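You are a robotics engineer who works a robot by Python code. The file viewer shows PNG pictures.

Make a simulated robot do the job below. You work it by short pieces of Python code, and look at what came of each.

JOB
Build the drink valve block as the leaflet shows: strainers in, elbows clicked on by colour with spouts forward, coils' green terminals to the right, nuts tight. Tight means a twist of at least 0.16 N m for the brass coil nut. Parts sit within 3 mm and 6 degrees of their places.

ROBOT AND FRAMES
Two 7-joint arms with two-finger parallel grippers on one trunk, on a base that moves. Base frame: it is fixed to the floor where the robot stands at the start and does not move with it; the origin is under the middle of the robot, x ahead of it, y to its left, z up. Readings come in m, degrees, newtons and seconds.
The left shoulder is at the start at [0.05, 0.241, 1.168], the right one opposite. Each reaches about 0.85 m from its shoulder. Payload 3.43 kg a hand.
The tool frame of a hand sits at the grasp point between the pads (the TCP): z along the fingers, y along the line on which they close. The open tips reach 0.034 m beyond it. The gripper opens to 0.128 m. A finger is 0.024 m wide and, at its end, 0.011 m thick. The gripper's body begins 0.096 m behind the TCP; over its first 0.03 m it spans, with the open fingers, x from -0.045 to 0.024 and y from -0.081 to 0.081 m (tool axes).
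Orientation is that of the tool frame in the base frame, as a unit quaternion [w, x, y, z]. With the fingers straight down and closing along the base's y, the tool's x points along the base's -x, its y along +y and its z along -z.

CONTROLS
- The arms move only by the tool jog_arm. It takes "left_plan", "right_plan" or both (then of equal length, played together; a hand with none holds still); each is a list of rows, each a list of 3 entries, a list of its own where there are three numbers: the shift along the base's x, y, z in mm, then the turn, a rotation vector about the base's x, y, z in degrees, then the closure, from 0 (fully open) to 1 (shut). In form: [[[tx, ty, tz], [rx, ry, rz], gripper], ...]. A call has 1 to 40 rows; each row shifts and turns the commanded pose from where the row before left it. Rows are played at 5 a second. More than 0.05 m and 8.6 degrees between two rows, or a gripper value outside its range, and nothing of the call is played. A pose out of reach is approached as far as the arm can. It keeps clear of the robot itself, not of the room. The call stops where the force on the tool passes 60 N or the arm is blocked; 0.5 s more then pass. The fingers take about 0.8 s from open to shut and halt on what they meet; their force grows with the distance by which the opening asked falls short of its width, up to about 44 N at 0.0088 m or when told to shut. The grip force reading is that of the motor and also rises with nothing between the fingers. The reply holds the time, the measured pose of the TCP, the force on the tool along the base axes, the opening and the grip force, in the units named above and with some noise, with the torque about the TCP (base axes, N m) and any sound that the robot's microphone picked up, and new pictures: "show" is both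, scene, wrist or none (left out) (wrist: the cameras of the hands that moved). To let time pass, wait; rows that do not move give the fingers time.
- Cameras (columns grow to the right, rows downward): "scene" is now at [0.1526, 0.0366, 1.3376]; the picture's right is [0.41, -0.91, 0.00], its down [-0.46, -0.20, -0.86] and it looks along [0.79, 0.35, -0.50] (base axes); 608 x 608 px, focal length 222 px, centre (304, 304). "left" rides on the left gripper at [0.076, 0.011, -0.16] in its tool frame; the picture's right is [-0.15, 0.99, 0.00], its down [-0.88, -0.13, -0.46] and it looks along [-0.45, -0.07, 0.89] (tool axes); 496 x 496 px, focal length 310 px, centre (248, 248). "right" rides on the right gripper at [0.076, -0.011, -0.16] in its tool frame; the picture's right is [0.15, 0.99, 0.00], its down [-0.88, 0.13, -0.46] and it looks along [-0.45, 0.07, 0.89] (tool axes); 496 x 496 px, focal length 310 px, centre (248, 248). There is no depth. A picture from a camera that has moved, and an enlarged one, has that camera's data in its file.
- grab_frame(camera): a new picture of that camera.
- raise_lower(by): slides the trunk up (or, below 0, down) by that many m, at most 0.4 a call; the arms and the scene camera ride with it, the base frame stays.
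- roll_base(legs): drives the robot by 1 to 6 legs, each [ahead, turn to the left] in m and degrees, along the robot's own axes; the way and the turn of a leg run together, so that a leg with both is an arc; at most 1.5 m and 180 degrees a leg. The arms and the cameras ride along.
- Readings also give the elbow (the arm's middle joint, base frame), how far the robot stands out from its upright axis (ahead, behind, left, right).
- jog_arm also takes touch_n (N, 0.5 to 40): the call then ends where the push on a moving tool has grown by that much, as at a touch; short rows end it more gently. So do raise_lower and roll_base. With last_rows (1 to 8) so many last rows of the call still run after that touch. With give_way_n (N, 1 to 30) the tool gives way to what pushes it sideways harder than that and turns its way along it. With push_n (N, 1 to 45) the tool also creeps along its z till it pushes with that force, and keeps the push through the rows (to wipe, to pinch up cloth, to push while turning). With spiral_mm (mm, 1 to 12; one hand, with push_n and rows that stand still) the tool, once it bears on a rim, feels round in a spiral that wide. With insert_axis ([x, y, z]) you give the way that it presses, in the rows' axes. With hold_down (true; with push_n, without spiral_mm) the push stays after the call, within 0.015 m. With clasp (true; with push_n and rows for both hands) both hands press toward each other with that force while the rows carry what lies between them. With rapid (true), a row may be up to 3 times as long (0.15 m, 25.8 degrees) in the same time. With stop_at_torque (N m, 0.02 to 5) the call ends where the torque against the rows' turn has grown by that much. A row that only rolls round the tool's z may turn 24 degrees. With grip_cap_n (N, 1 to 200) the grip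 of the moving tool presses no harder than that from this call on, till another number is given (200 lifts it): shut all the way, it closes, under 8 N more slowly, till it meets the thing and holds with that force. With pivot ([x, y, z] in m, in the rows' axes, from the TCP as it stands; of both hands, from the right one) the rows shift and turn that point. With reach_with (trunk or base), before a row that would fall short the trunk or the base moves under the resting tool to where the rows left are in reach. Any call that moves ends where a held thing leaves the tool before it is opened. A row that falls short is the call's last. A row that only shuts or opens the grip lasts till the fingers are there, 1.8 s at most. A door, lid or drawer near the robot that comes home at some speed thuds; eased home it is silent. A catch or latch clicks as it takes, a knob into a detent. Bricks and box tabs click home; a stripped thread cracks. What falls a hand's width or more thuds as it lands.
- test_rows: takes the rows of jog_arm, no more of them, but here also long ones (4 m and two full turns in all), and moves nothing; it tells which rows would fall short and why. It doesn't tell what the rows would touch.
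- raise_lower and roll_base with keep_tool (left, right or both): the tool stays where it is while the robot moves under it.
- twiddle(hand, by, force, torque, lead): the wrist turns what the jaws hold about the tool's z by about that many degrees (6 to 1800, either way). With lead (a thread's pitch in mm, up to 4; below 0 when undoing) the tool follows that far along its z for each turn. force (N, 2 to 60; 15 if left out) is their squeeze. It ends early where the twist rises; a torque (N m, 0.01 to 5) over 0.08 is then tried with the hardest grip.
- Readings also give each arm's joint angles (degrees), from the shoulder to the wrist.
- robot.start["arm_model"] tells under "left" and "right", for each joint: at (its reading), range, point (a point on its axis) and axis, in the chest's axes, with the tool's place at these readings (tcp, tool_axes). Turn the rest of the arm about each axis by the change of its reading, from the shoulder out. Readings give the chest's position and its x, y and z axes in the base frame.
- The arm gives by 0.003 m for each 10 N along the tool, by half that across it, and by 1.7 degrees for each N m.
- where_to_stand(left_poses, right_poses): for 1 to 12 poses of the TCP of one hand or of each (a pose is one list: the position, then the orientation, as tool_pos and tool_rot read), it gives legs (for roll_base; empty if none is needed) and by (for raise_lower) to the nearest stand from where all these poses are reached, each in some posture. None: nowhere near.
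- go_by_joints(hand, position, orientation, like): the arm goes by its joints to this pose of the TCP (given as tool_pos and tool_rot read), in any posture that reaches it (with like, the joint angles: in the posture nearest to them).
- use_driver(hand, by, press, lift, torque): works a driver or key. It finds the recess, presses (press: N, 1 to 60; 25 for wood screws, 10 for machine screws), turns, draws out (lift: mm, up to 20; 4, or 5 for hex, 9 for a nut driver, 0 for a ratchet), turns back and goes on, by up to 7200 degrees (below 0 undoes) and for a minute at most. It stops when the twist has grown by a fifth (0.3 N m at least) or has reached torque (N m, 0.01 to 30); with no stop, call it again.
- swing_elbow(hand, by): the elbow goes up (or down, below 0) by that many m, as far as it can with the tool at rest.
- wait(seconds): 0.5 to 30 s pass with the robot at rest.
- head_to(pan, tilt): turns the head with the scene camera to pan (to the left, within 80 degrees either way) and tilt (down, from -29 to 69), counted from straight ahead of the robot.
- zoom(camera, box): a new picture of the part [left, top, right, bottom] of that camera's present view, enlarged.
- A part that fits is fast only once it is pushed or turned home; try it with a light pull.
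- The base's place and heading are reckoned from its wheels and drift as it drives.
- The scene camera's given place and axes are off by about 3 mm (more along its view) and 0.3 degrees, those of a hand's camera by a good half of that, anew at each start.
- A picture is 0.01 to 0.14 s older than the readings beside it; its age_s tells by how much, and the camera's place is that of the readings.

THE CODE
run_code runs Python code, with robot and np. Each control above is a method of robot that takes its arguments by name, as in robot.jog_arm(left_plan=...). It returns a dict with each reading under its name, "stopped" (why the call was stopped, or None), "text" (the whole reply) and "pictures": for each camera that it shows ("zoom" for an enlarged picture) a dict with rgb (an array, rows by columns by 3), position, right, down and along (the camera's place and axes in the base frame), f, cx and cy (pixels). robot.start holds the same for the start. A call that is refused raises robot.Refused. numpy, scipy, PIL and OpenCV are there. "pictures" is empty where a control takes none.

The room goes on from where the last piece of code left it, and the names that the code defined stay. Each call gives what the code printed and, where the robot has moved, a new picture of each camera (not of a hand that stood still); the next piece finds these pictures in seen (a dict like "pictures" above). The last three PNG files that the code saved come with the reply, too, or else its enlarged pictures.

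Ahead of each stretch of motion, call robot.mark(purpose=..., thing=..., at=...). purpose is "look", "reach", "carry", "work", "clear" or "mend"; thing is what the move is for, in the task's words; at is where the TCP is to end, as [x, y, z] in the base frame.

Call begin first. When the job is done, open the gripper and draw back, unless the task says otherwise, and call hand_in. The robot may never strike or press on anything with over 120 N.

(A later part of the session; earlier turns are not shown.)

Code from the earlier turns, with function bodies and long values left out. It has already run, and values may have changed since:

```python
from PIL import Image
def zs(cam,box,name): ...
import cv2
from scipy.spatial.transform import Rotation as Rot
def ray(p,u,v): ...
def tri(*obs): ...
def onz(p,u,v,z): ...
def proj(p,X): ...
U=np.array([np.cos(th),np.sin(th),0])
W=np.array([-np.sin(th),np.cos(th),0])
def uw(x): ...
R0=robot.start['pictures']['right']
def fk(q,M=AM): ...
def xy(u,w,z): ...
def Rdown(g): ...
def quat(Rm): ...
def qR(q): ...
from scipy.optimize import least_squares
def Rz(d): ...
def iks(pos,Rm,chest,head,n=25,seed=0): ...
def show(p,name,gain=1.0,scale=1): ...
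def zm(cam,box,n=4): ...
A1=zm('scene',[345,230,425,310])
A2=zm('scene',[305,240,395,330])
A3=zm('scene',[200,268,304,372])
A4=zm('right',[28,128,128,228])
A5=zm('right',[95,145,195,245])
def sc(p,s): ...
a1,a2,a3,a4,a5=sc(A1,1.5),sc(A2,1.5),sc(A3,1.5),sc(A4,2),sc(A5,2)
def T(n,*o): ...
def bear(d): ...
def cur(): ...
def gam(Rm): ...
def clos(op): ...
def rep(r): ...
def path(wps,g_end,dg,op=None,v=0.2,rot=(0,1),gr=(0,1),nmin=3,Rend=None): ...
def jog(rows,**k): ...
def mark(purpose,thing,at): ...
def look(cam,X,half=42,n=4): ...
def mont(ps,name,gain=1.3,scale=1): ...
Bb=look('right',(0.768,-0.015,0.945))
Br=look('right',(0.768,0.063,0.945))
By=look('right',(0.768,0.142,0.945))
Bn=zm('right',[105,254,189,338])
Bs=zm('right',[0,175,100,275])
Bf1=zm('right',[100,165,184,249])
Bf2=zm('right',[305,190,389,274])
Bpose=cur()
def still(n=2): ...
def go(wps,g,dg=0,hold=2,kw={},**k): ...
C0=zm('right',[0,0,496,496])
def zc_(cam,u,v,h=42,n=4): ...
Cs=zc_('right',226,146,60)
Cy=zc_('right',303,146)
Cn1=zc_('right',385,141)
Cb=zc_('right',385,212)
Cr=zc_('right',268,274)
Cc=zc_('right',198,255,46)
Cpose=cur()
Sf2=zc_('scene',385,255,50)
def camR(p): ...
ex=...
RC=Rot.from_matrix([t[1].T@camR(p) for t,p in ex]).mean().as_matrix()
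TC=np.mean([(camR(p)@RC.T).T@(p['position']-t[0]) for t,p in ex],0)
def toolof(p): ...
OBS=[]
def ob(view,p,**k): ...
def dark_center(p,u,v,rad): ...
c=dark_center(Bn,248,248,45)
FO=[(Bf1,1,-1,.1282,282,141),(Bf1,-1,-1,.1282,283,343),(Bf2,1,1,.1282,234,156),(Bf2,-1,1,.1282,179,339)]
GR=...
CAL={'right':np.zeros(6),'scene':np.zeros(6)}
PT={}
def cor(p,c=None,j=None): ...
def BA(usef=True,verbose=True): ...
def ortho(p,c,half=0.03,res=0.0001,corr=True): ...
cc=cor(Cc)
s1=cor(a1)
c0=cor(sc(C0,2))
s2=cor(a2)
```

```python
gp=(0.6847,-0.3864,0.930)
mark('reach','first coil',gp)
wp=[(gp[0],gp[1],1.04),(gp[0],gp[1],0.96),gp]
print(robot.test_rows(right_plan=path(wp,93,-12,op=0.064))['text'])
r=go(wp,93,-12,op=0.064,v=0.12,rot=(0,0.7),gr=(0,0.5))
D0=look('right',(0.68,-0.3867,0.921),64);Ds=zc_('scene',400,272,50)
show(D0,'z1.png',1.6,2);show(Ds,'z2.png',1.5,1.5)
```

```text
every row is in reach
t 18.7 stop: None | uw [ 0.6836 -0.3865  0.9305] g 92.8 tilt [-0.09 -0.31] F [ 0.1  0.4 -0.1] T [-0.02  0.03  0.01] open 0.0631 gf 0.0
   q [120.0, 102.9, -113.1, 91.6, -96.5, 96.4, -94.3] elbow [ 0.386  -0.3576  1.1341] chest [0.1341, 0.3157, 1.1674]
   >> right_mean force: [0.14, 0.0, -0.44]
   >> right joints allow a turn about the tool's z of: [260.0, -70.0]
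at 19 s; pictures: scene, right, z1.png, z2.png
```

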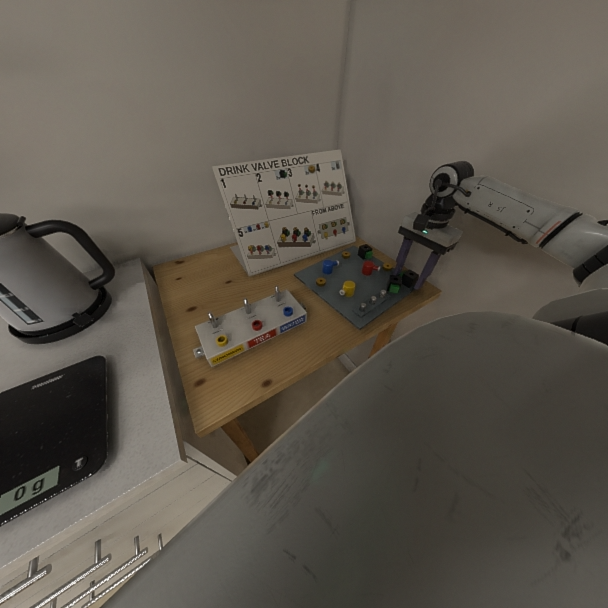

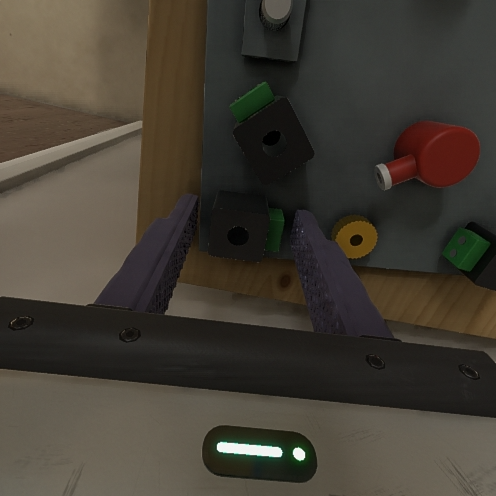

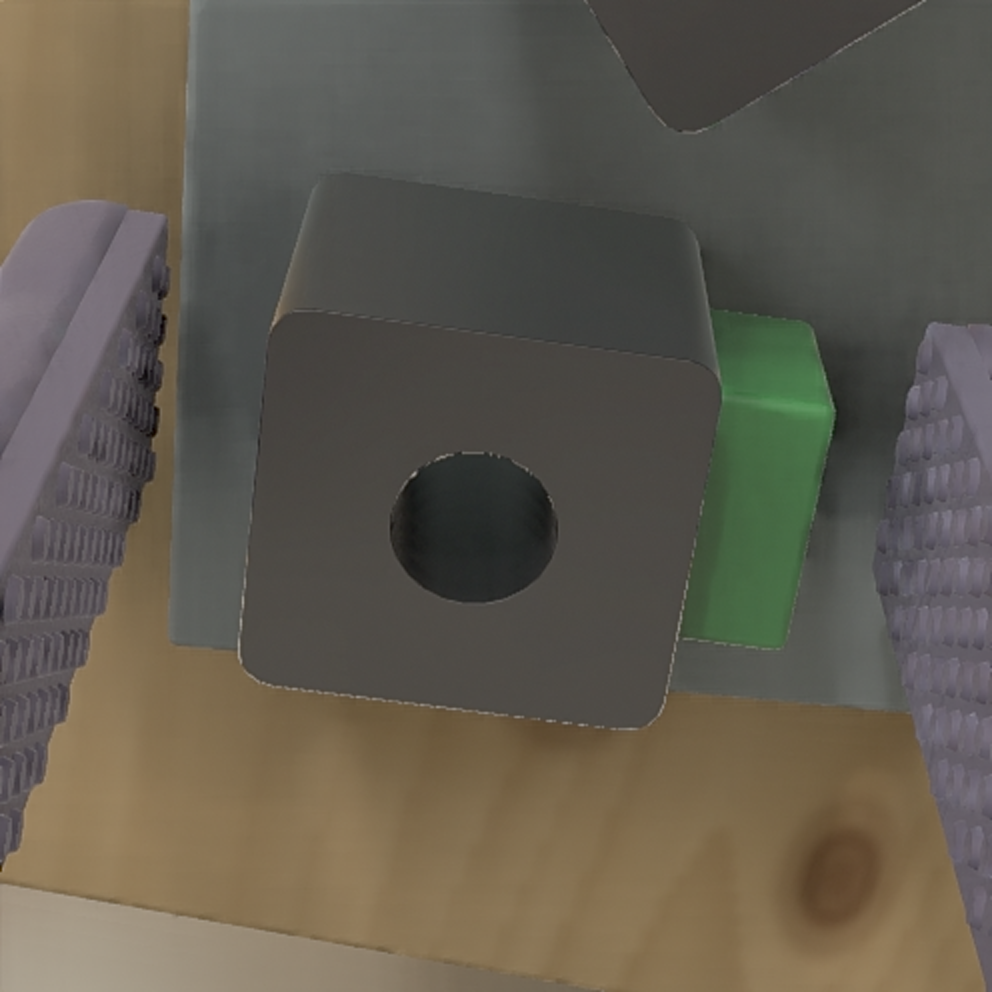

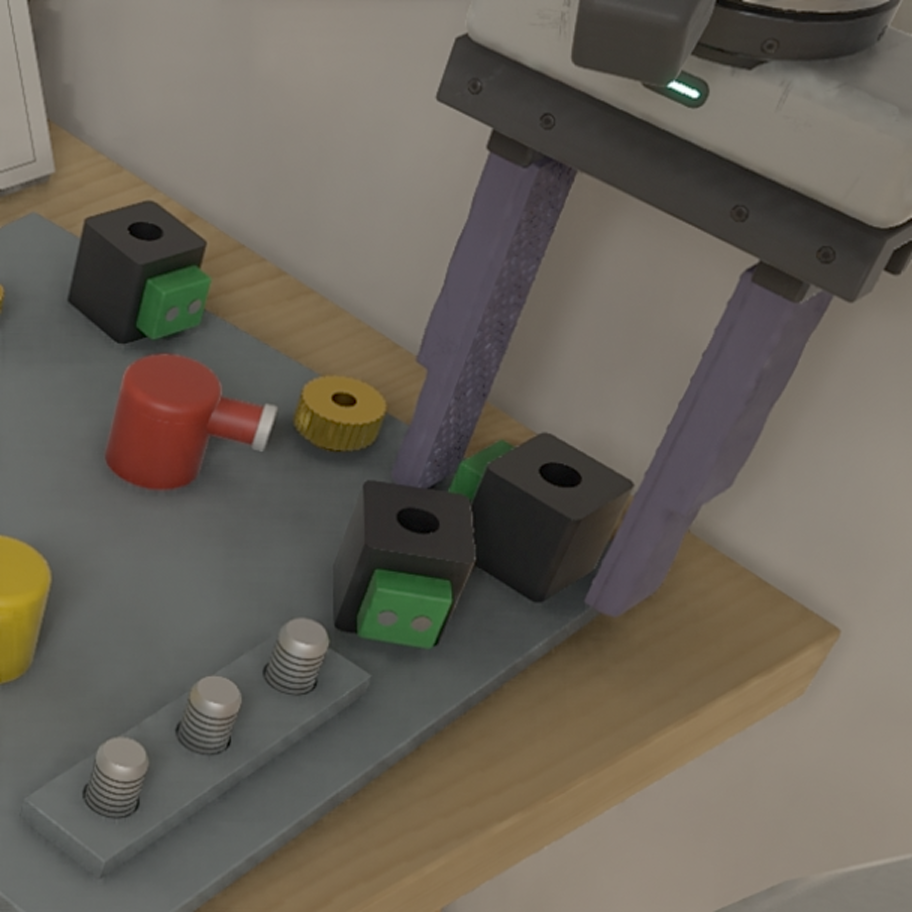

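```python
from scipy.ndimage import map_coordinates,gaussian_filter,gaussian_filter1d
def projN(q,X):
    d=X-q['position'];z=d@q['along'];return np.stack([q['cx']+q['f']*(d@q['right'])/z,q['cy']+q['f']*(d@q['down'])/z],-1)
def circ(p,X,rad,search=0.003,Rm=None,draw=None,mask=None,fine=0.0005):
    """fit a level circle near X (base frame); returns centre, radius, pixel, rms"""
    q=cor(p);im=np.log(gaussian_filter(q['rgb'].astype(float),(0.8,0.8,0))+12)
    e1,e2=(U,W) if Rm is None else (Rm[:,0],Rm[:,1])
    a=np.linspace(0,2*np.pi,72,endpoint=False)
    if mask is not None:a=a[mask(np.degrees(a))]
    n2=np.column_stack([np.cos(a),np.sin(a)]);N=n2[:,:1]*e1+n2[:,1:]*e2
    def samp(Pts):
        uv=projN(q,Pts)-.5;return np.stack([map_coordinates(im[...,k],[uv[...,1],uv[...,0]],order=1,mode='nearest') for k in range(3)],-1)
    X=np.array(X,float)
    if search>0:
        t=np.arange(-search,search+1e-9,0.0002);G=np.array([X+i*e1+j*e2 for i in t for j in t])
        sco=np.sqrt(np.linalg.norm(samp(G[:,None]+N*(rad+.0003))-samp(G[:,None]+N*(rad-.0003)),axis=-1)).sum(1);X=G[np.argmax(sco)]
    for it in range(3):
        t=np.linspace(-fine,fine,41);pr=samp(X+N[:,None]*(rad+t)[None,:,None]);g=np.linalg.norm(gaussian_filter1d(pr,3,axis=1,order=1,mode='nearest'),axis=-1)
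        d=t[np.argmax(g,1)];w=np.minimum(g.max(1)/np.median(g.max(1)),1)
        s=least_squares(lambda x:w*(n2@x[:2]+x[2]-d*1000),np.zeros(3),loss='cauchy',f_scale=0.07)
        X=X+(s.x[0]*e1+s.x[1]*e2)/1000;rad+=s.x[2]/1000
    if draw is not None:
        im8=np.ascontiguousarray(np.clip(255*(q['rgb']/255.)**(1/1.5),0,255).astype(np.uint8))
        for uv in projN(q,X+N[::2]*rad): cv2.circle(im8,(int(uv[0]),int(uv[1])),1,(0,255,255),-1)
        draw.append(im8)
    return X,rad,tuple(proj(q,X)),float(np.median(np.abs(s.fun)))
def savem(dr,name): 
    h=max(d.shape[0] for d in dr);Image.fromarray(np.hstack([np.pad(d,((0,h-d.shape[0]),(0,0),(0,0))) for d in dr]).astype(np.uint8)).save(name)
RAD={'coil':0.006,'nut':0.004,'str':0.0048,'port':0.007,'stem':0.003}
def survey(view,names,half=50,add=True,name='z1.png',search=0.003):
    dr=[]
    for n in names:
        p=look('right',uw(PT[n]),half);k=[k for k in RAD if n.startswith(k)][0]
        X,rad,px,e=circ(p,PT[n],RAD[k],draw=dr,search=search);print(n,uw(X),'d',(uw(X-PT[n])*1000).round(2),'r',round(rad*1000,2),'e',round(e,3))
        if add: ob(view,p,**{n:px})
    savem(dr,name)
survey('HD',['coil3','coil2','nut3'])
BA()
o=ortho(D0,uw(PT['coil3']),0.035);show({'rgb':o},'z2.png',1.8)
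```

```text
coil3 [ 0.6797 -0.389   0.9213] d [ 0.01 -2.35  0.  ] r 6.36 e 0.052
coil2 [ 0.6886 -0.3335  0.9213] d [ 0.13 -1.79  0.  ] r 6.42 e 0.052
nut3 [ 0.7584 -0.385   0.9035] d [ 0.54 -2.07  0.  ] r 4.32 e 0.003
chi2 58.66287289753207 dof 58
right [ 0.3314 -0.7013  0.0949 -0.128   0.177   0.169 ] [0.3124 0.5248 1.5535 0.0865 0.0699 0.0571]
scene [ 2.3168  1.4587 -0.0205  0.324   0.3239 -0.2867] [1.2317 1.7174 1.2379 0.1611 0.1201 0.0895]
finger [11.7417  0.4066 33.7281]
coil1 [ 0.8538 -0.3794  0.9217] [1.52 0.79 1.82]
coil2 [ 0.6886 -0.3328  0.9217] [0.58 0.47 1.82]
coil3 [ 0.6797 -0.3884  0.9217] [0.62 0.6  1.82]
nut1 [ 0.8121 -0.1668  0.9043] [0.76 0.37 1.89]
nut2 [ 0.8796 -0.3198  0.9043] [1.42 0.69 1.89]
nut3 [ 0.7583 -0.3843  0.9043] [0.79 0.55 1.89]
portB [ 0.7459 -0.0199  0.9252] [0.93 0.31 2.24]
portR [0.7474 0.0601 0.9252] [0.84 0.35 2.24]
portY [0.7489 0.1402 0.9253] [0.77 0.5  2.24]
stemB [ 0.7967 -0.0203  0.9617] [1.09 0.3  2.21]
stemR [0.7981 0.0591 0.9617] [1.   0.42 2.21]
stemY [0.7996 0.1394 0.9617] [0.9  0.57 2.21]
str1 [ 0.6695 -0.1942  0.9134] [0.56 0.36 1.83]
str2 [ 0.673  -0.2342  0.9133] [0.58 0.41 1.83]
str3 [ 0.6768 -0.274   0.9133] [0.6  0.46 1.83]
[('str1', 'HB', [2.0, -0.5]), ('nut1', 'HB', [-1.0, -3.1])]
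at 19 s; pictures: z1.png, z2.png
```

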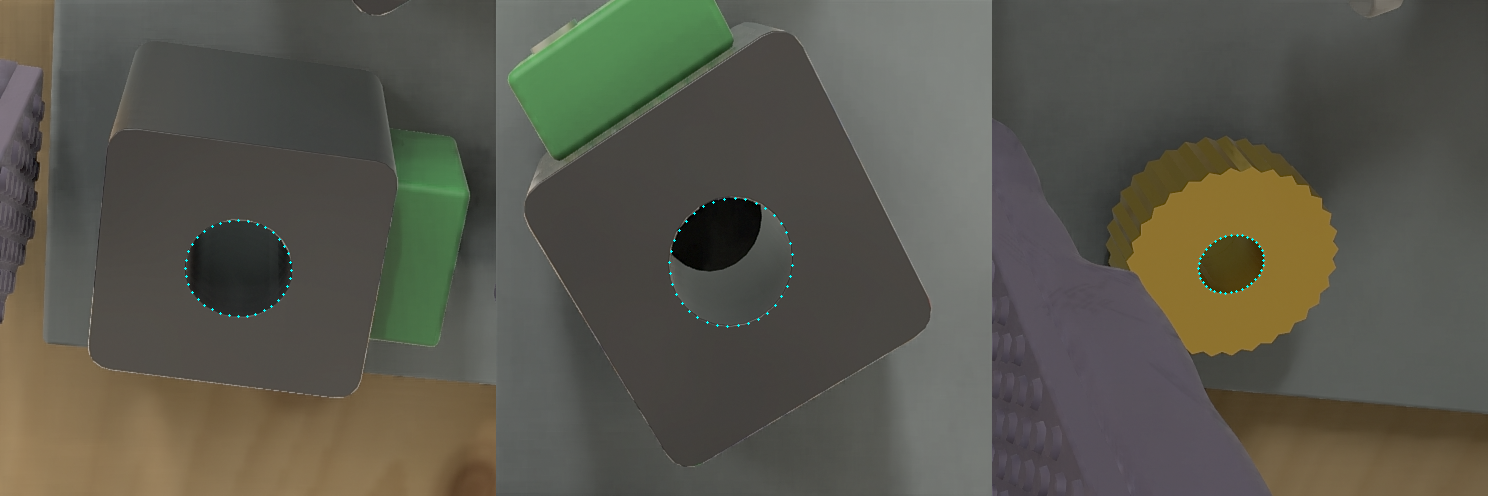

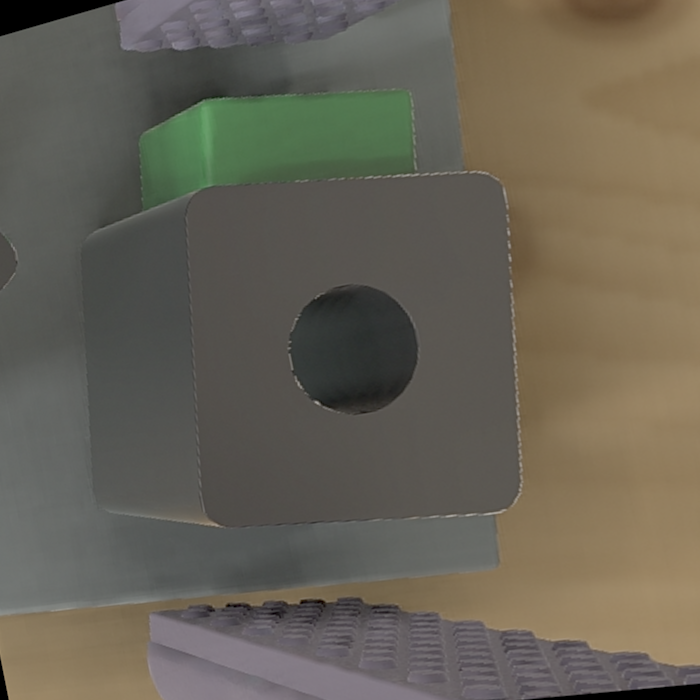

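```python
RAD.update(coil=0.0064,nut=0.0043)
def mm(du,dw,dz): return xy(du,dw,dz).tolist()
Z=[0,0,0]
r=jog([[mm(1,-2.2,0),Z,clos(0.054)],[Z,Z,1.0],[Z,Z,1.0],[Z,Z,1.0]],grip_cap_n=30)
def inhand(kind,loc,half=50,dr=None,search=0.003,**k):
    g=robot.grab_frame(camera='right')['pictures']['right'];p0,Rm=toolof(g);X=p0+Rm@np.array(loc)
    p=look('right',uw(X),half);X,rad,px,e=circ(p,X,RAD[kind],Rm=Rm,draw=dr,search=search,**k);l=Rm.T@(X-p0)
    print('in hand',(l*1000).round(2),'r',round(rad*1000,2),'e',round(e,3),'at',uw(X));return l
def loc_of(X):
    p0,Rm=toolof(robot.grab_frame(camera='right')['pictures']['right']);return Rm.T@(X-p0)
dr=[];H=inhand('coil',loc_of(PT['coil3']),dr=dr);savem(dr,'z1.png')
```

```text
t 20.4 stop: None | uw [ 0.6835 -0.388   0.9295] g 92.8 tilt [-0.2  -0.11] F [0.1 0.2 0. ] T [-0.01 -0.01  0.01] open 0.0433 gf 26.3
   q [119.9, 102.6, -113.2, 90.9, -96.4, 96.2, -94.7] elbow [ 0.3874 -0.3595  1.1354] chest [0.1341, 0.3157, 1.1674]
   >> right_mean force: [-0.07, 0.4, -0.38]
   >> right joints allow a turn about the tool's z of: [260.0, -70.0]
in hand [ 1.   -5.26  7.8 ] r 6.32 e 0.048 at [ 0.6797 -0.388   0.9217]
at 20 s; pictures: scene, right, z1.png
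```

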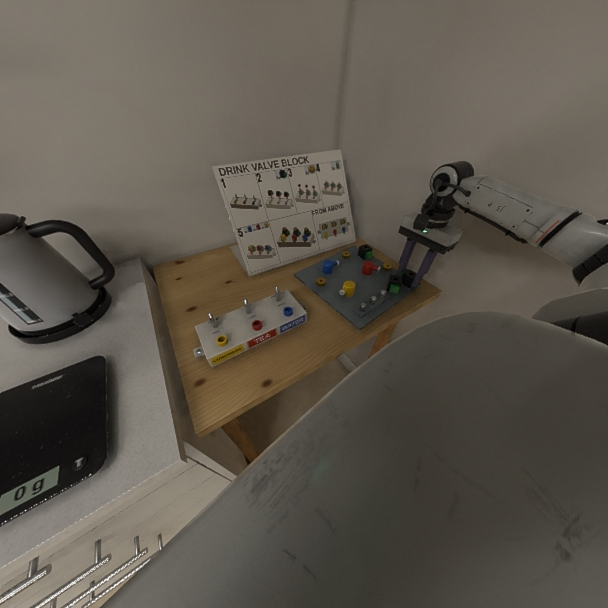

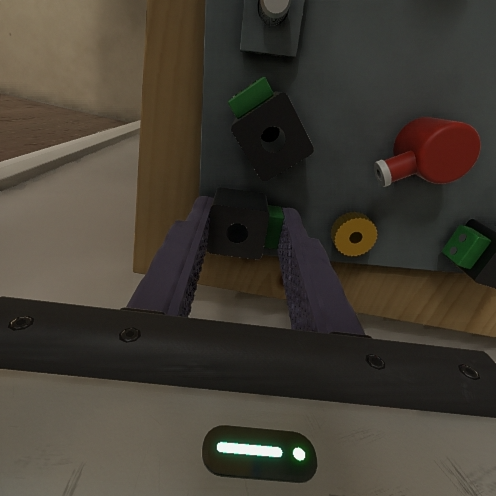

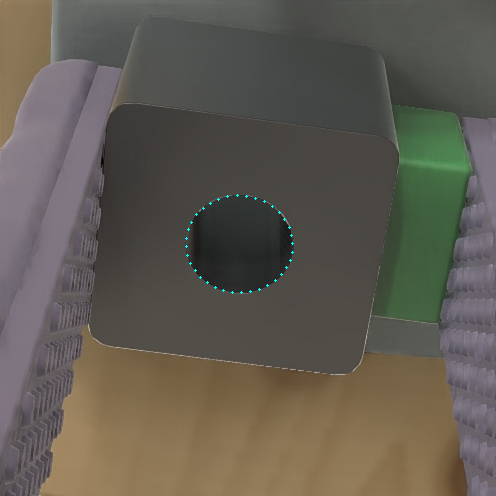

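```python
def over(name,H,g,z):
    X=PT[name]-Rdown(g)@np.array([H[0],H[1],0]);t=uw(X);return (t[0],t[1],z)
t=over('stemY',H,-1,1.017);print(t)
mark('carry','first coil onto the lemonade stem',(t[0],t[1],0.957))
p0=uw(cur()[0])
wp=[(p0[0],p0[1],0.98),(p0[0]+.005,p0[1]+.02,1.04),(t[0]-.005,t[1]-.02,1.05),t]
print(robot.test_rows(right_plan=path(wp,-1,-94,rot=(0.2,0.9)))['text'])
r=go(wp,-1,-94,rot=(0.2,0.9),hold=3)
E0=zm('right',[0,0,496,496]);show(E0,'z1.png',1.3,2)
Es=look('scene',(t[0],t[1],0.96),50);show(Es,'z2.png',1.4,1.5)
```

```text
(np.float64(0.7984761446464544), np.float64(0.13413488153006117), 1.017)
every row is in reach
t 24.9 stop: None | uw [0.8    0.1343 1.017 ] g -1.0 tilt [-0.14 -0.07] F [-0.1  0.9 -1.2] T [-0.02 -0.01 -0.04] open 0.0433 gf 26.7
   q [112.7, 27.1, -106.8, 87.5, -69.5, 85.3, 66.6] elbow [ 0.6606 -0.133   1.2677] chest [0.1342, 0.3158, 1.167]
   >> right_mean force: [-0.05, 0.01, -1.07]
   >> right joints allow a turn about the tool's z of: [110.0, -240.0]
at 25 s; pictures: scene, right, z1.png, z2.png
```

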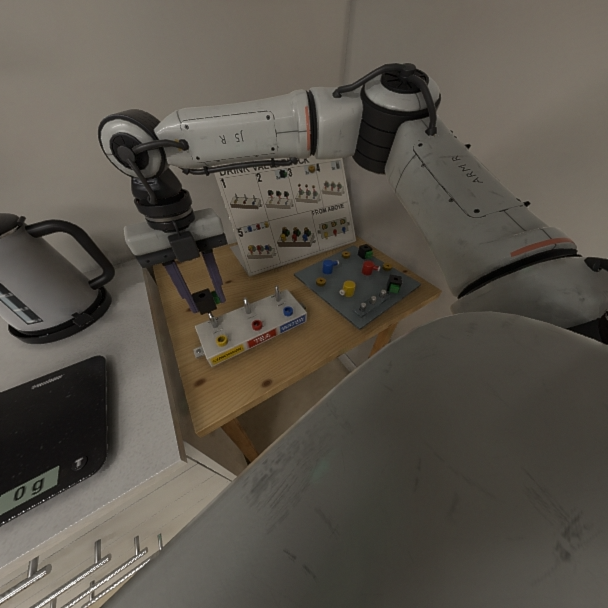

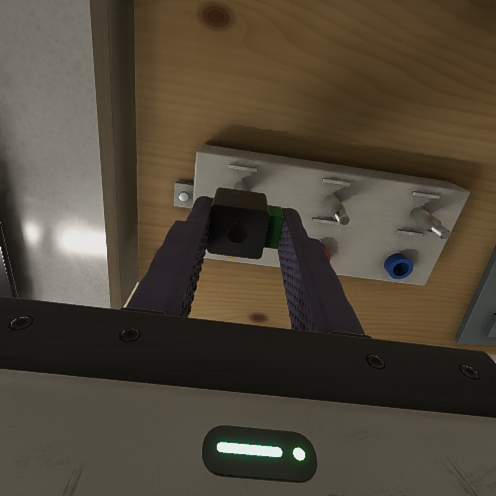

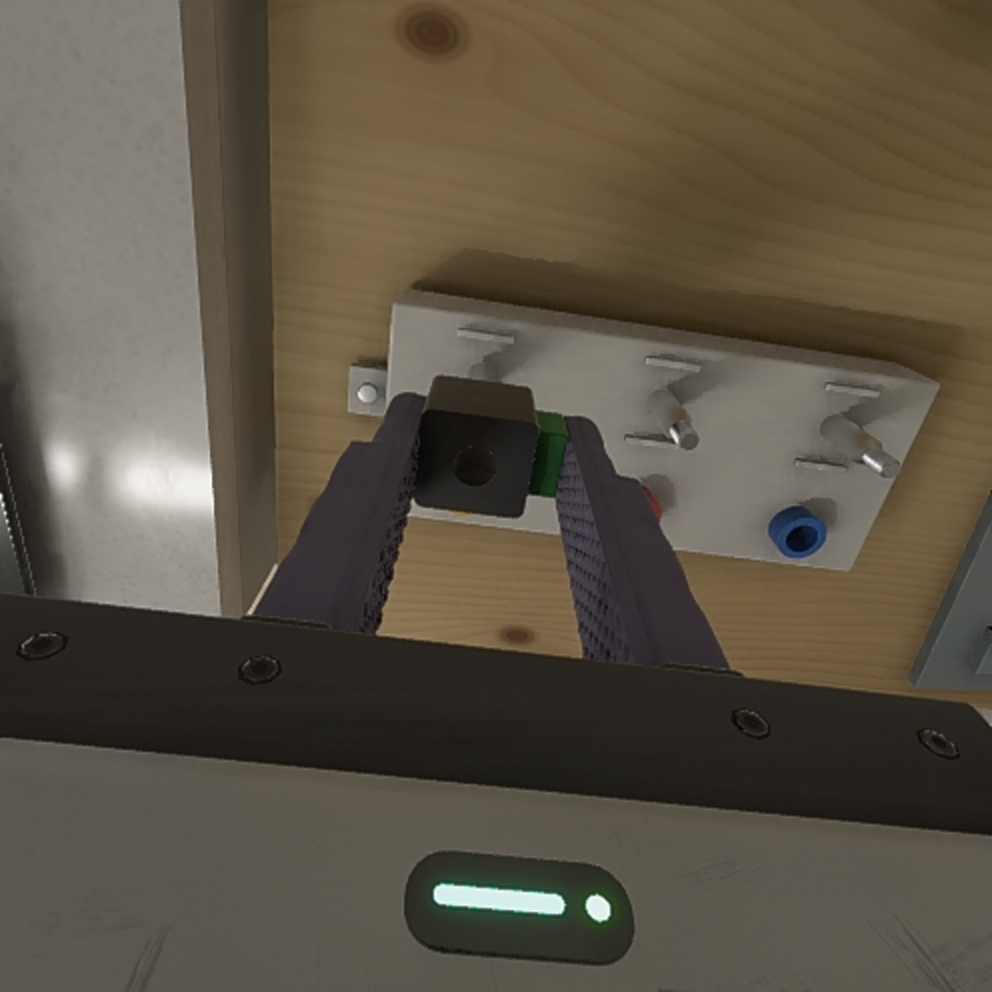

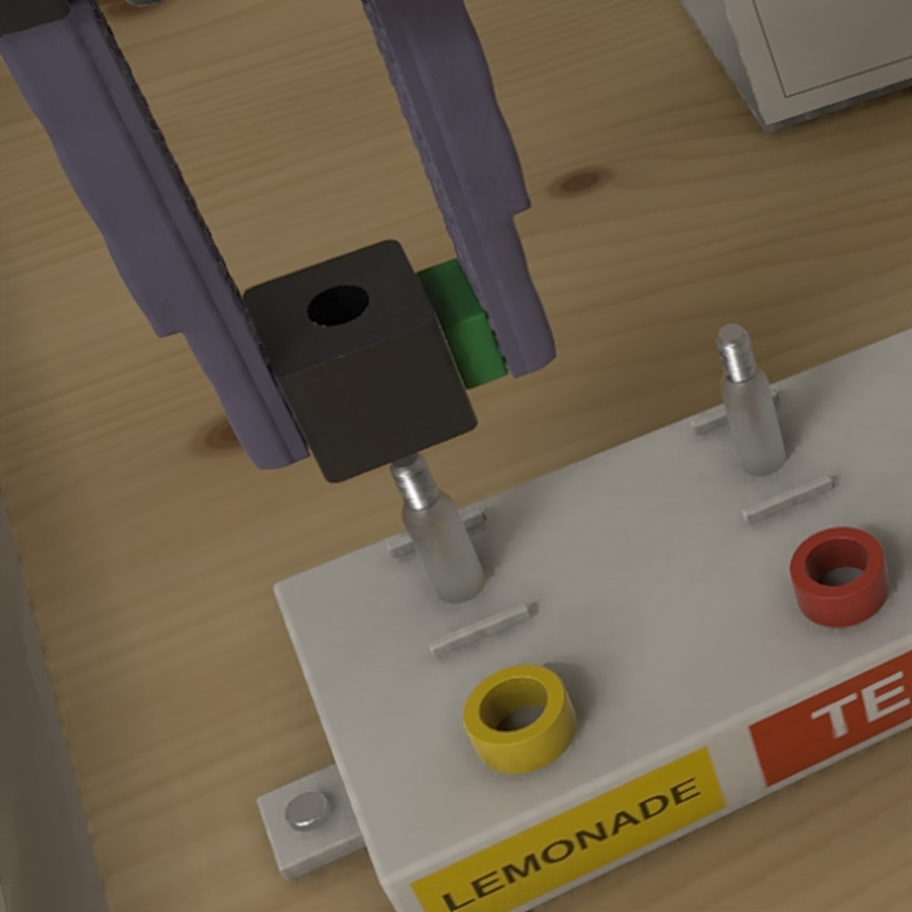

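```python
RAD.update(port=0.008,stem=0.003)
survey('HE',['portB','stemB','stemR'],half=42,add=False)
dr=[];H=inhand('coil',H,dr=dr)
X,rad,px,e=circ(Es,cur()[0]+cur()[1]@H,0.0064,draw=dr);print('scene says',uw(X),rad)
X,rad,px2,e=circ(Es,PT['portY'],0.008,draw=dr);print('scene portY',uw(X),rad)
savem(dr,'z2.png')
```

```text
portB [ 0.7434 -0.0205  0.9252] d [-2.53 -0.6   0.  ] r 7.6 e 0.037
stemB [ 0.7962 -0.0205  0.9617] d [-0.53 -0.26  0.  ] r 3.03 e 0.025
stemR [0.7978 0.0595 0.9617] d [-0.32  0.42  0.  ] r 2.99 e 0.025
in hand [ 1.07 -5.32  7.8 ] r 6.41 e 0.026 at [0.7999 0.1394 1.0095]
scene says [0.8017 0.1395 1.0092] 0.006311244456804636
scene portY [0.7489 0.1405 0.9253] 0.0076185723035645395
at 25 s; pictures: z1.png, z2.png
```

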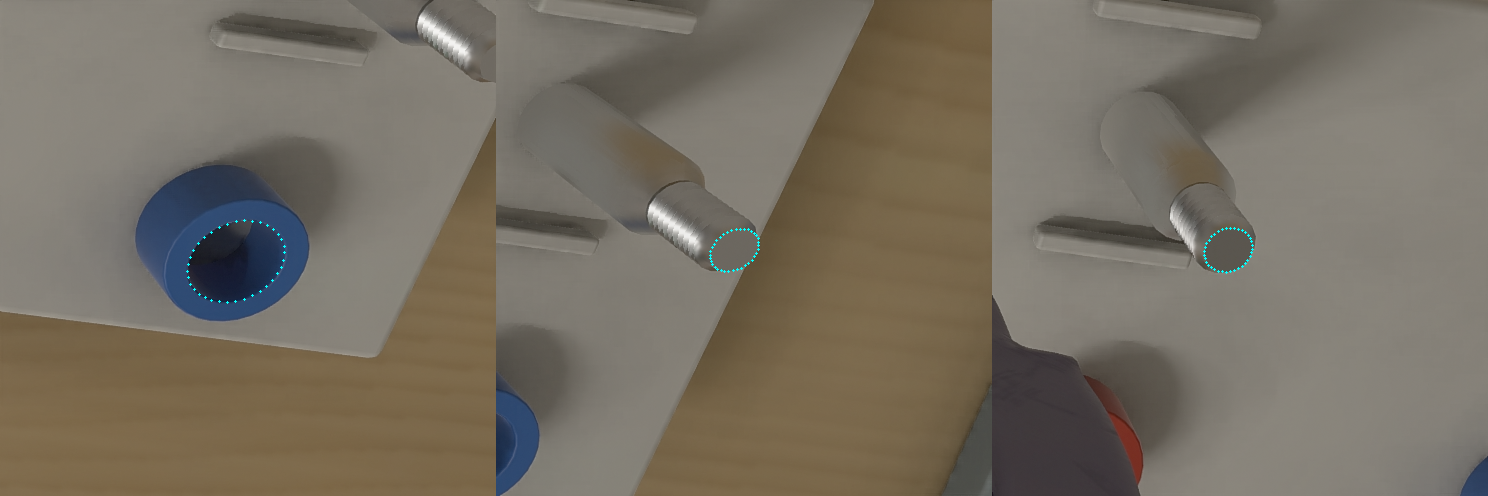

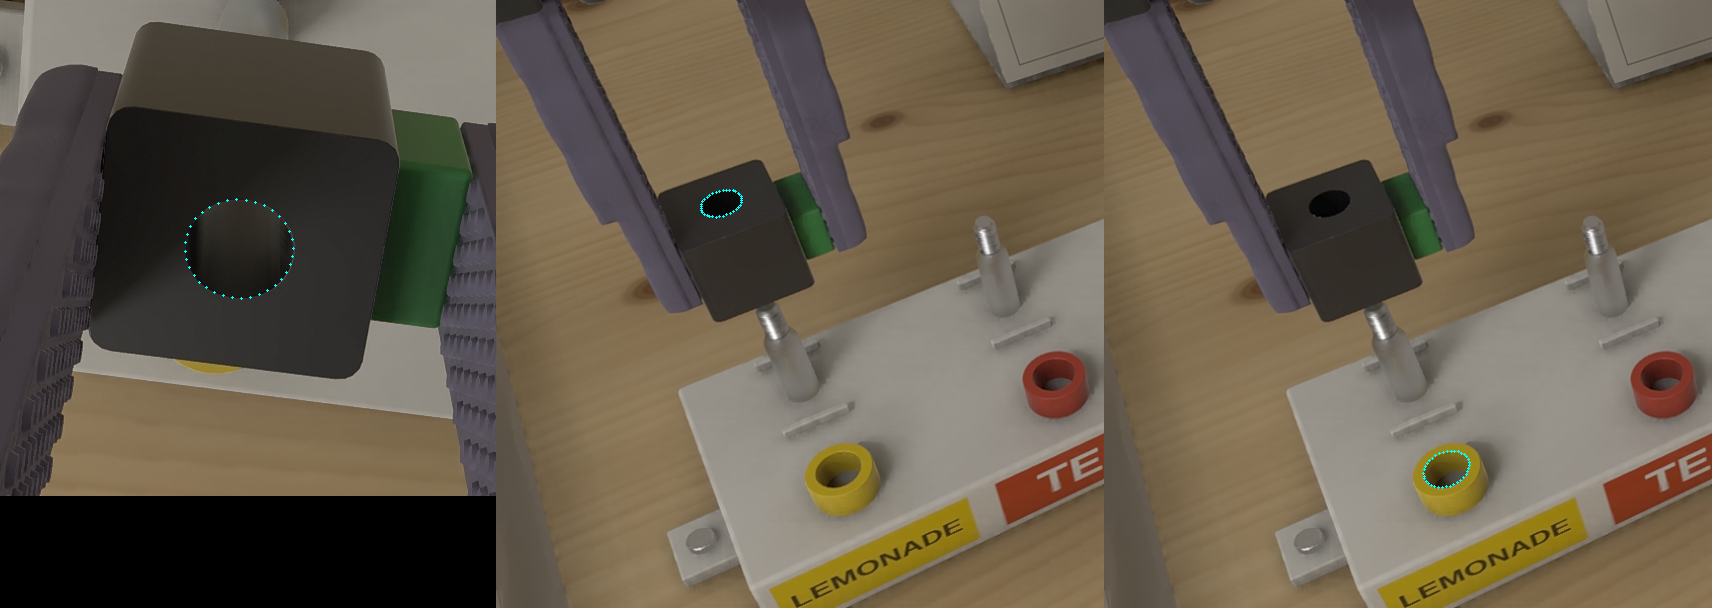

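```python
RAD.update(port=0.0076,stem=0.003,str=0.005)
OBS.clear();dr=[]
def oba(view,p,s=1,**k):
    for n,(u,v) in k.items():
        kd=[kk for kk in RAD if n.startswith(kk)][0]
        X=onz(cor(p),u/s,v/s,PT[n][2]);d=[];X,rad,px,e=circ(p,X,RAD[kd],search=0.0006,draw=d,fine=0.0004)
        ob(view,p,**{n:px});print(view,n,(np.array(px)-[u/s,v/s]).round(1),round(rad*1000,2),round(e,3),end=' | ')
        a=np.pad(d[0],((60,60),(60,60),(0,0)));dr.append(a[int(px[1])+10:int(px[1])+110,int(px[0])+10:int(px[0])+110])
oba('SA',A3,1.5,portB=(773,368),portR=(499,489),portY=(188,624),stemB=(674,161),stemR=(398,269),stemY=(84,390))
oba('SA',A1,1.5,coil1=(239,198),coil2=(580,559),coil3=(758,502),nut3=(487,408),str3=(436,700),str2=(327,773),str1=(210,849))
oba('SA',A2,1.5,nut2=(418,138),nut1=(163,412))
oba('HA',A4,2,portB=(285,306),portR=(870,486),stemB=(122,727));oba('HA',A5,2,portY=(760,488),stemY=(633,896))
oba('HB',Bb,portB=(175,129),stemB=(281,407));oba('HB',Br,portR=(173.5,133.5),stemR=(291,420));oba('HB',By,portY=(168,135),stemY=(304,428))
oba('HB',Bs,str1=(303,256),str2=(196,329),str3=(94,399));oba('HB',Bn,nut1=(246,253))
oba('HC',Cs,str1=(300,83),str2=(246,267),str3=(200,429));oba('HC',Cn1,nut1=(250,251));oba('HC',Cr,nut3=(115.5,364));oba('HC',Cc,coil2=(284,197),coil3=(155,398))
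oba('HD',D0,2,coil3=(474,527))
print()
while len(dr)%10: dr.append(dr[0]*0)
Image.fromarray(np.vstack([np.hstack(dr[i:i+10]) for i in range(0,len(dr),10)])).resize((1800,180*len(dr)//10)).save('z2.png')
survey('HE',['portB','stemB','stemR'],half=42)
BA()
import os;os.remove('z1.png')
```

```text
SA portB [-0.2 -0.4] 7.44 0.085 | SA portR [-0.9 -0.4] 7.48 0.081 | SA portY [-0.3  0.9] 7.5 0.055 | SA stemB [ 0.  -0.4] 3.08 0.098 | SA stemR [-1.2 -1. ] 3.07 0.066 | SA stemY [-0.8 -0.8] 3.04 0.069 | SA coil1 [ 0.  -0.1] 6.11 0.076 | SA coil2 [-0.   0.5] 6.16 0.059 | SA coil3 [-0.1  0.4] 6.17 0.064 | SA nut3 [0.3 0.3] 3.99 0.066 | SA str3 [ 1.7 -1.5] 5.55 0.032 | SA str2 [ 1.2 -1.3] 5.61 0.032 | SA str1 [ 1.6 -0.4] 5.69 0.045 | SA nut2 [-0.1  0.6] 3.96 0.106 | SA nut1 [-0.1  0.1] 4.03 0.046 | HA portB [0.4 0.3] 7.49 0.066 | HA portR [0.3 0.5] 7.49 0.054 | HA stemB [1.2 2.1] 3.01 0.052 | HA portY [0.7 1.1] 7.53 0.058 | HA stemY [-0.9  1.5] 3.05 0.076 | HB portB [-0.1  0.7] 7.52 0.059 | HB stemB [-1.2  4.1] 3.04 0.04 | HB portR [-0.1  0.7] 7.53 0.041 | HB stemR [1.2 1.2] 3.49 0.04 | HB portY [0.3 0.4] 7.58 0.039 | HB stemY [-0.1  1. ] 3.38 0.06 | HB str1 [ 3.6 -1.6] 5.65 0.034 | HB str2 [ 3.3 -0.4] 5.68 0.032 | HB str3 [3.4 0.7] 5.79 0.021 | HB nut1 [ 1.1 -6.6] 4.19 0.042 | HC str1 [-0.3  2.4] 5.71 0.029 | HC str2 [-0.7  2. ] 5.46 0.056 | HC str3 [0.7 0.8] 5.74 0.035 | HC nut1 [0.2 0.8] 4.29 0.019 | HC nut3 [0.2 0.1] 4.25 0.02 | HC coil2 [0.  0.2] 6.29 0.039 | HC coil3 [-0.   0.9] 6.28 0.039 | HD coil3 [-0.1  1.3] 6.38 0.054 | 
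portB [ 0.7434 -0.0205  0.9252] d [-2.53 -0.6   0.  ] r 7.6 e 0.037
stemB [ 0.7962 -0.0205  0.9617] d [-0.53 -0.26  0.  ] r 3.03 e 0.024
stemR [0.7978 0.0595 0.9617] d [-0.32  0.42  0.  ] r 2.99 e 0.024
chi2 30.146885467427392 dof 60
right [ 0.7889 -0.5745 -1.1883 -0.092   0.0979  0.0775] [0.2664 0.5236 1.0778 0.0851 0.0484 0.0478]
scene [ 1.8121  0.6543  0.6419  0.2935  0.3689 -0.258 ] [1.2302 1.5812 0.9762 0.1603 0.1184 0.0917]
finger [11.8278  0.8588 33.9804]
coil1 [ 0.8537 -0.3793  0.9219] [1.58 0.77 1.57]
coil2 [ 0.6884 -0.3325  0.9219] [0.51 0.47 1.57]
coil3 [ 0.6797 -0.3884  0.9219] [0.51 0.52 1.57]
nut1 [ 0.8113 -0.1661  0.9052] [0.47 0.25 1.44]
nut2 [ 0.8784 -0.3187  0.9052] [1.29 0.62 1.45]
nut3 [ 0.7578 -0.3834  0.9052] [0.61 0.46 1.45]
portB [ 0.7451 -0.0196  0.9275] [0.25 0.26 1.15]
portR [0.7466 0.0602 0.9275] [0.27 0.25 1.16]
portY [0.748  0.1401 0.9275] [0.26 0.26 1.16]
stemB [ 0.797  -0.0206  0.9626] [0.29 0.23 1.1 ]
stemR [0.7984 0.0593 0.9626] [0.23 0.21 1.1 ]
stemY [0.7995 0.1392 0.9626] [0.27 0.26 1.1 ]
str1 [ 0.6692 -0.1938  0.9147] [0.32 0.27 1.37]
str2 [ 0.6728 -0.2339  0.9147] [0.35 0.3  1.37]
str3 [ 0.6767 -0.2735  0.9147] [0.38 0.33 1.38]
[]
at 25 s; pictures: z2.png
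```

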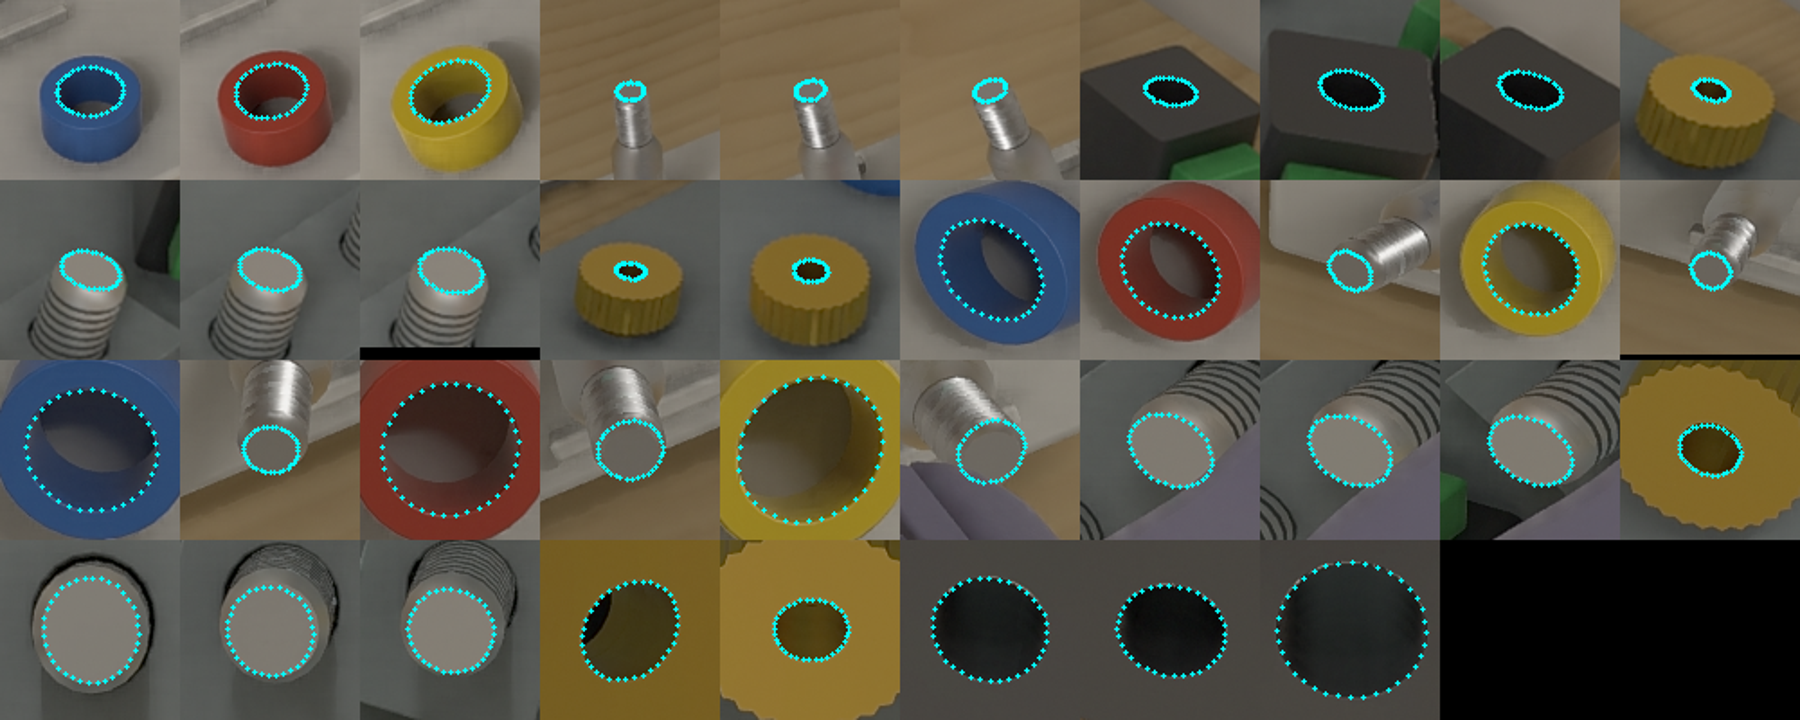

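```python
H=inhand('coil',[H[0],H[1],0.0076])
t=over('stemY',H,-1,0.996);print(t)
r=go([t],-1,v=0.04,hold=1)
t=over('stemY',H,-1,0.954)
r=go([t],-1,v=0.02,hold=0,kw=dict(touch_n=8))
Es=look('scene',(t[0],t[1],0.94),50);show(Es,'z2.png',1.4,1.5)
Eh=look('right',(t[0],t[1],0.94),60);show(Eh,'z1.png',1.6,1.5)
```

```text
in hand [ 1.22 -5.19  7.6 ] r 6.44 e 0.027 at [0.8001 0.1393 1.0097]
(np.float64(0.7981562147238663), np.float64(0.13408261820293224), 0.996)
t 26.2 stop: None | uw [0.7986 0.1344 0.9974] g -1.0 tilt [-0.14 -0.07] F [ 0.2  0.7 -1.3] T [-0.    0.01 -0.02] open 0.0433 gf 26.6
   q [110.9, 27.3, -107.7, 88.9, -71.1, 83.2, 67.5] elbow [ 0.6625 -0.132   1.2613] chest [0.1342, 0.3158, 1.167]
   >> right joints allow a turn about the tool's z of: [120.0, -240.0]
t 29.1 stop: None | uw [0.7983 0.1342 0.956 ] g -1.0 tilt [ 0.22 -0.07] F [2.8 0.4 3.5] T [-0.01  0.01 -0.03] open 0.0433 gf 26.6
   q [107.2, 27.5, -109.6, 90.4, -74.8, 78.8, 68.9] elbow [ 0.6662 -0.1338  1.2453] chest [0.134, 0.3157, 1.1671]
   >> right joints allow a turn about the tool's z of: [120.0, -240.0]
at 29 s; pictures: scene, right, z2.png, z1.png
```

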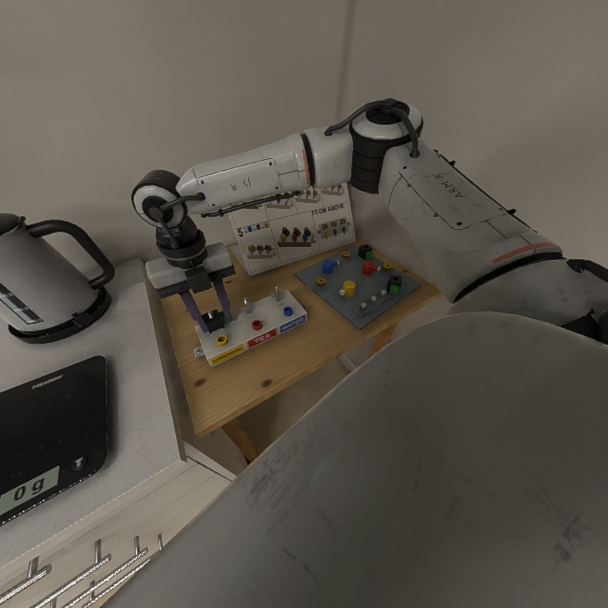

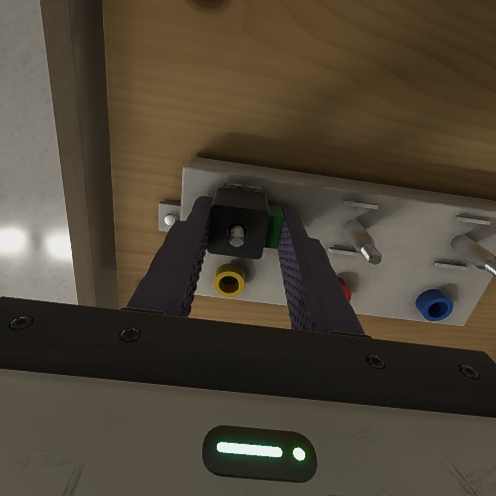

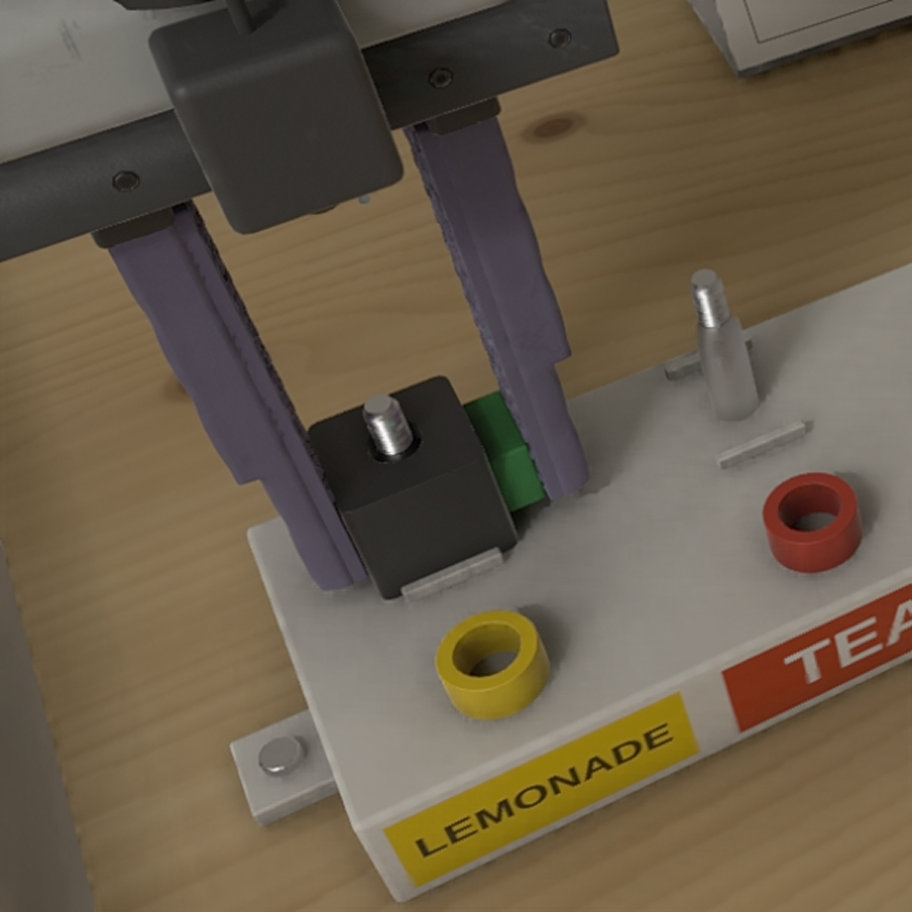

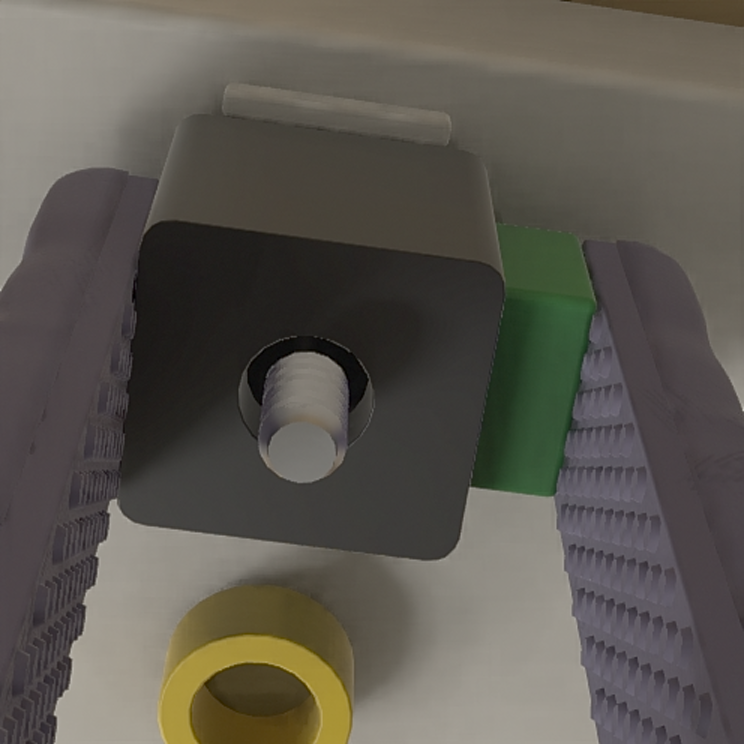

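```python
survey('HF',['stemY','portY','stemR','portB'],half=42,search=0.0015);BA()
def release(op): return [[Z,Z,clos(op)]]
p0=uw(cur()[0])
mark('clear','first coil',(p0[0],p0[1],1.01))
jog(release(0.056))
c=uw(PT['coil2']);gp=(c[0],c[1],0.930)
mark('reach','second coil',gp)
wp=[(p0[0],p0[1],1.0),(p0[0],p0[1]-.01,1.045),(gp[0],gp[1]+.01,1.03),(gp[0],gp[1],0.975),gp]
print(robot.test_rows(right_plan=path(wp,-47,-46,rot=(0.2,0.8)))['text'])
r=go(wp,-47,-46,rot=(0.2,0.8),op=0.052,gr=(0.3,0.7))
dr=[];p=look('right',uw(PT['coil2']),64);X,rad,px,e=circ(p,PT['coil2'],0.0064,draw=dr);print(uw(X),rad,loc_of(X))
show({'rgb':ortho(p,uw(X),0.035)},'z1.png',1.8)
```

```text
stemY [0.8    0.1393 0.9626] d [0.5  0.05 0.  ] r 3.03 e 0.023
portY [0.748  0.1402 0.9275] d [0.05 0.1  0.  ] r 7.61 e 0.044
stemR [0.7986 0.0593 0.9626] d [0.23 0.04 0.  ] r 3.0 e 0.024
portB [ 0.7452 -0.0197  0.9275] d [ 0.13 -0.08  0.  ] r 7.57 e 0.046
chi2 31.913323502635585 dof 68
right [ 0.8187 -0.4762 -0.9202 -0.0643  0.094   0.072 ] [0.227  0.5135 1.0128 0.0802 0.0432 0.0457]
scene [ 1.7815  0.656   0.7846  0.2765  0.3716 -0.2535] [1.2237 1.5714 0.9583 0.1585 0.1176 0.0891]
finger [11.8093  0.7672 33.9377]
coil1 [ 0.8538 -0.3794  0.9215] [1.56 0.76 1.49]
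coil2 [ 0.6885 -0.3326  0.9215] [0.48 0.45 1.49]
coil3 [ 0.6798 -0.3885  0.9215] [0.46 0.5  1.49]
nut1 [ 0.8113 -0.1661  0.9048] [0.44 0.23 1.36]
nut2 [ 0.8785 -0.3187  0.9048] [1.27 0.61 1.37]
nut3 [ 0.7579 -0.3835  0.9048] [0.58 0.45 1.37]
portB [ 0.7451 -0.0196  0.9274] [0.21 0.23 1.09]
portR [0.7466 0.0602 0.9274] [0.24 0.23 1.09]
portY [0.7479 0.1402 0.9274] [0.21 0.2  1.08]
stemB [ 0.7971 -0.0207  0.9623] [0.26 0.21 1.05]
stemR [0.7984 0.0593 0.9623] [0.2  0.19 1.05]
stemY [0.7997 0.1392 0.9623] [0.21 0.2  1.05]
str1 [ 0.6693 -0.1939  0.9144] [0.29 0.25 1.3 ]
str2 [ 0.6728 -0.234   0.9143] [0.32 0.28 1.3 ]
str3 [ 0.6768 -0.2736  0.9143] [0.35 0.32 1.31]
[]
t 30.2 stop: None | uw [0.7982 0.1342 0.9558] g -1.0 tilt [ 0.11 -0.04] F [-0.7  0.5 -0.7] T [ 0.04 -0.    0.01] open 0.0563 gf 0.0
   q [107.2, 27.5, -109.5, 90.3, -74.8, 78.8, 68.8] elbow [ 0.6662 -0.1338  1.2453] chest [0.1341, 0.3157, 1.167]
   >> right_mean force: [0.13, 0.41, 0.36]
   >> right joints allow a turn about the tool's z of: [120.0, -240.0]
every row is in reach
t 34.3 stop: None | uw [ 0.6855 -0.333   0.9301] g -46.7 tilt [ 0.09 -0.07] F [ 0.3  0.5 -0.2] T [-0.01 -0.01  0.02] open 0.0533 gf 0.1
   q [124.2, 103.0, -118.0, 101.1, -96.1, 96.8, 55.2] elbow [ 0.3862 -0.3557  1.1303] chest [0.1343, 0.3159, 1.1682]
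   >> right_mean force: [0.2, -0.03, -0.11]
   >> right joints allow a turn about the tool's z of: [110.0, -220.0]
[ 0.6874 -0.3313  0.9215] 0.006446203231362256 [-0.     -0.0024  0.0081]
at 34 s; pictures: scene, right, z1.png
```

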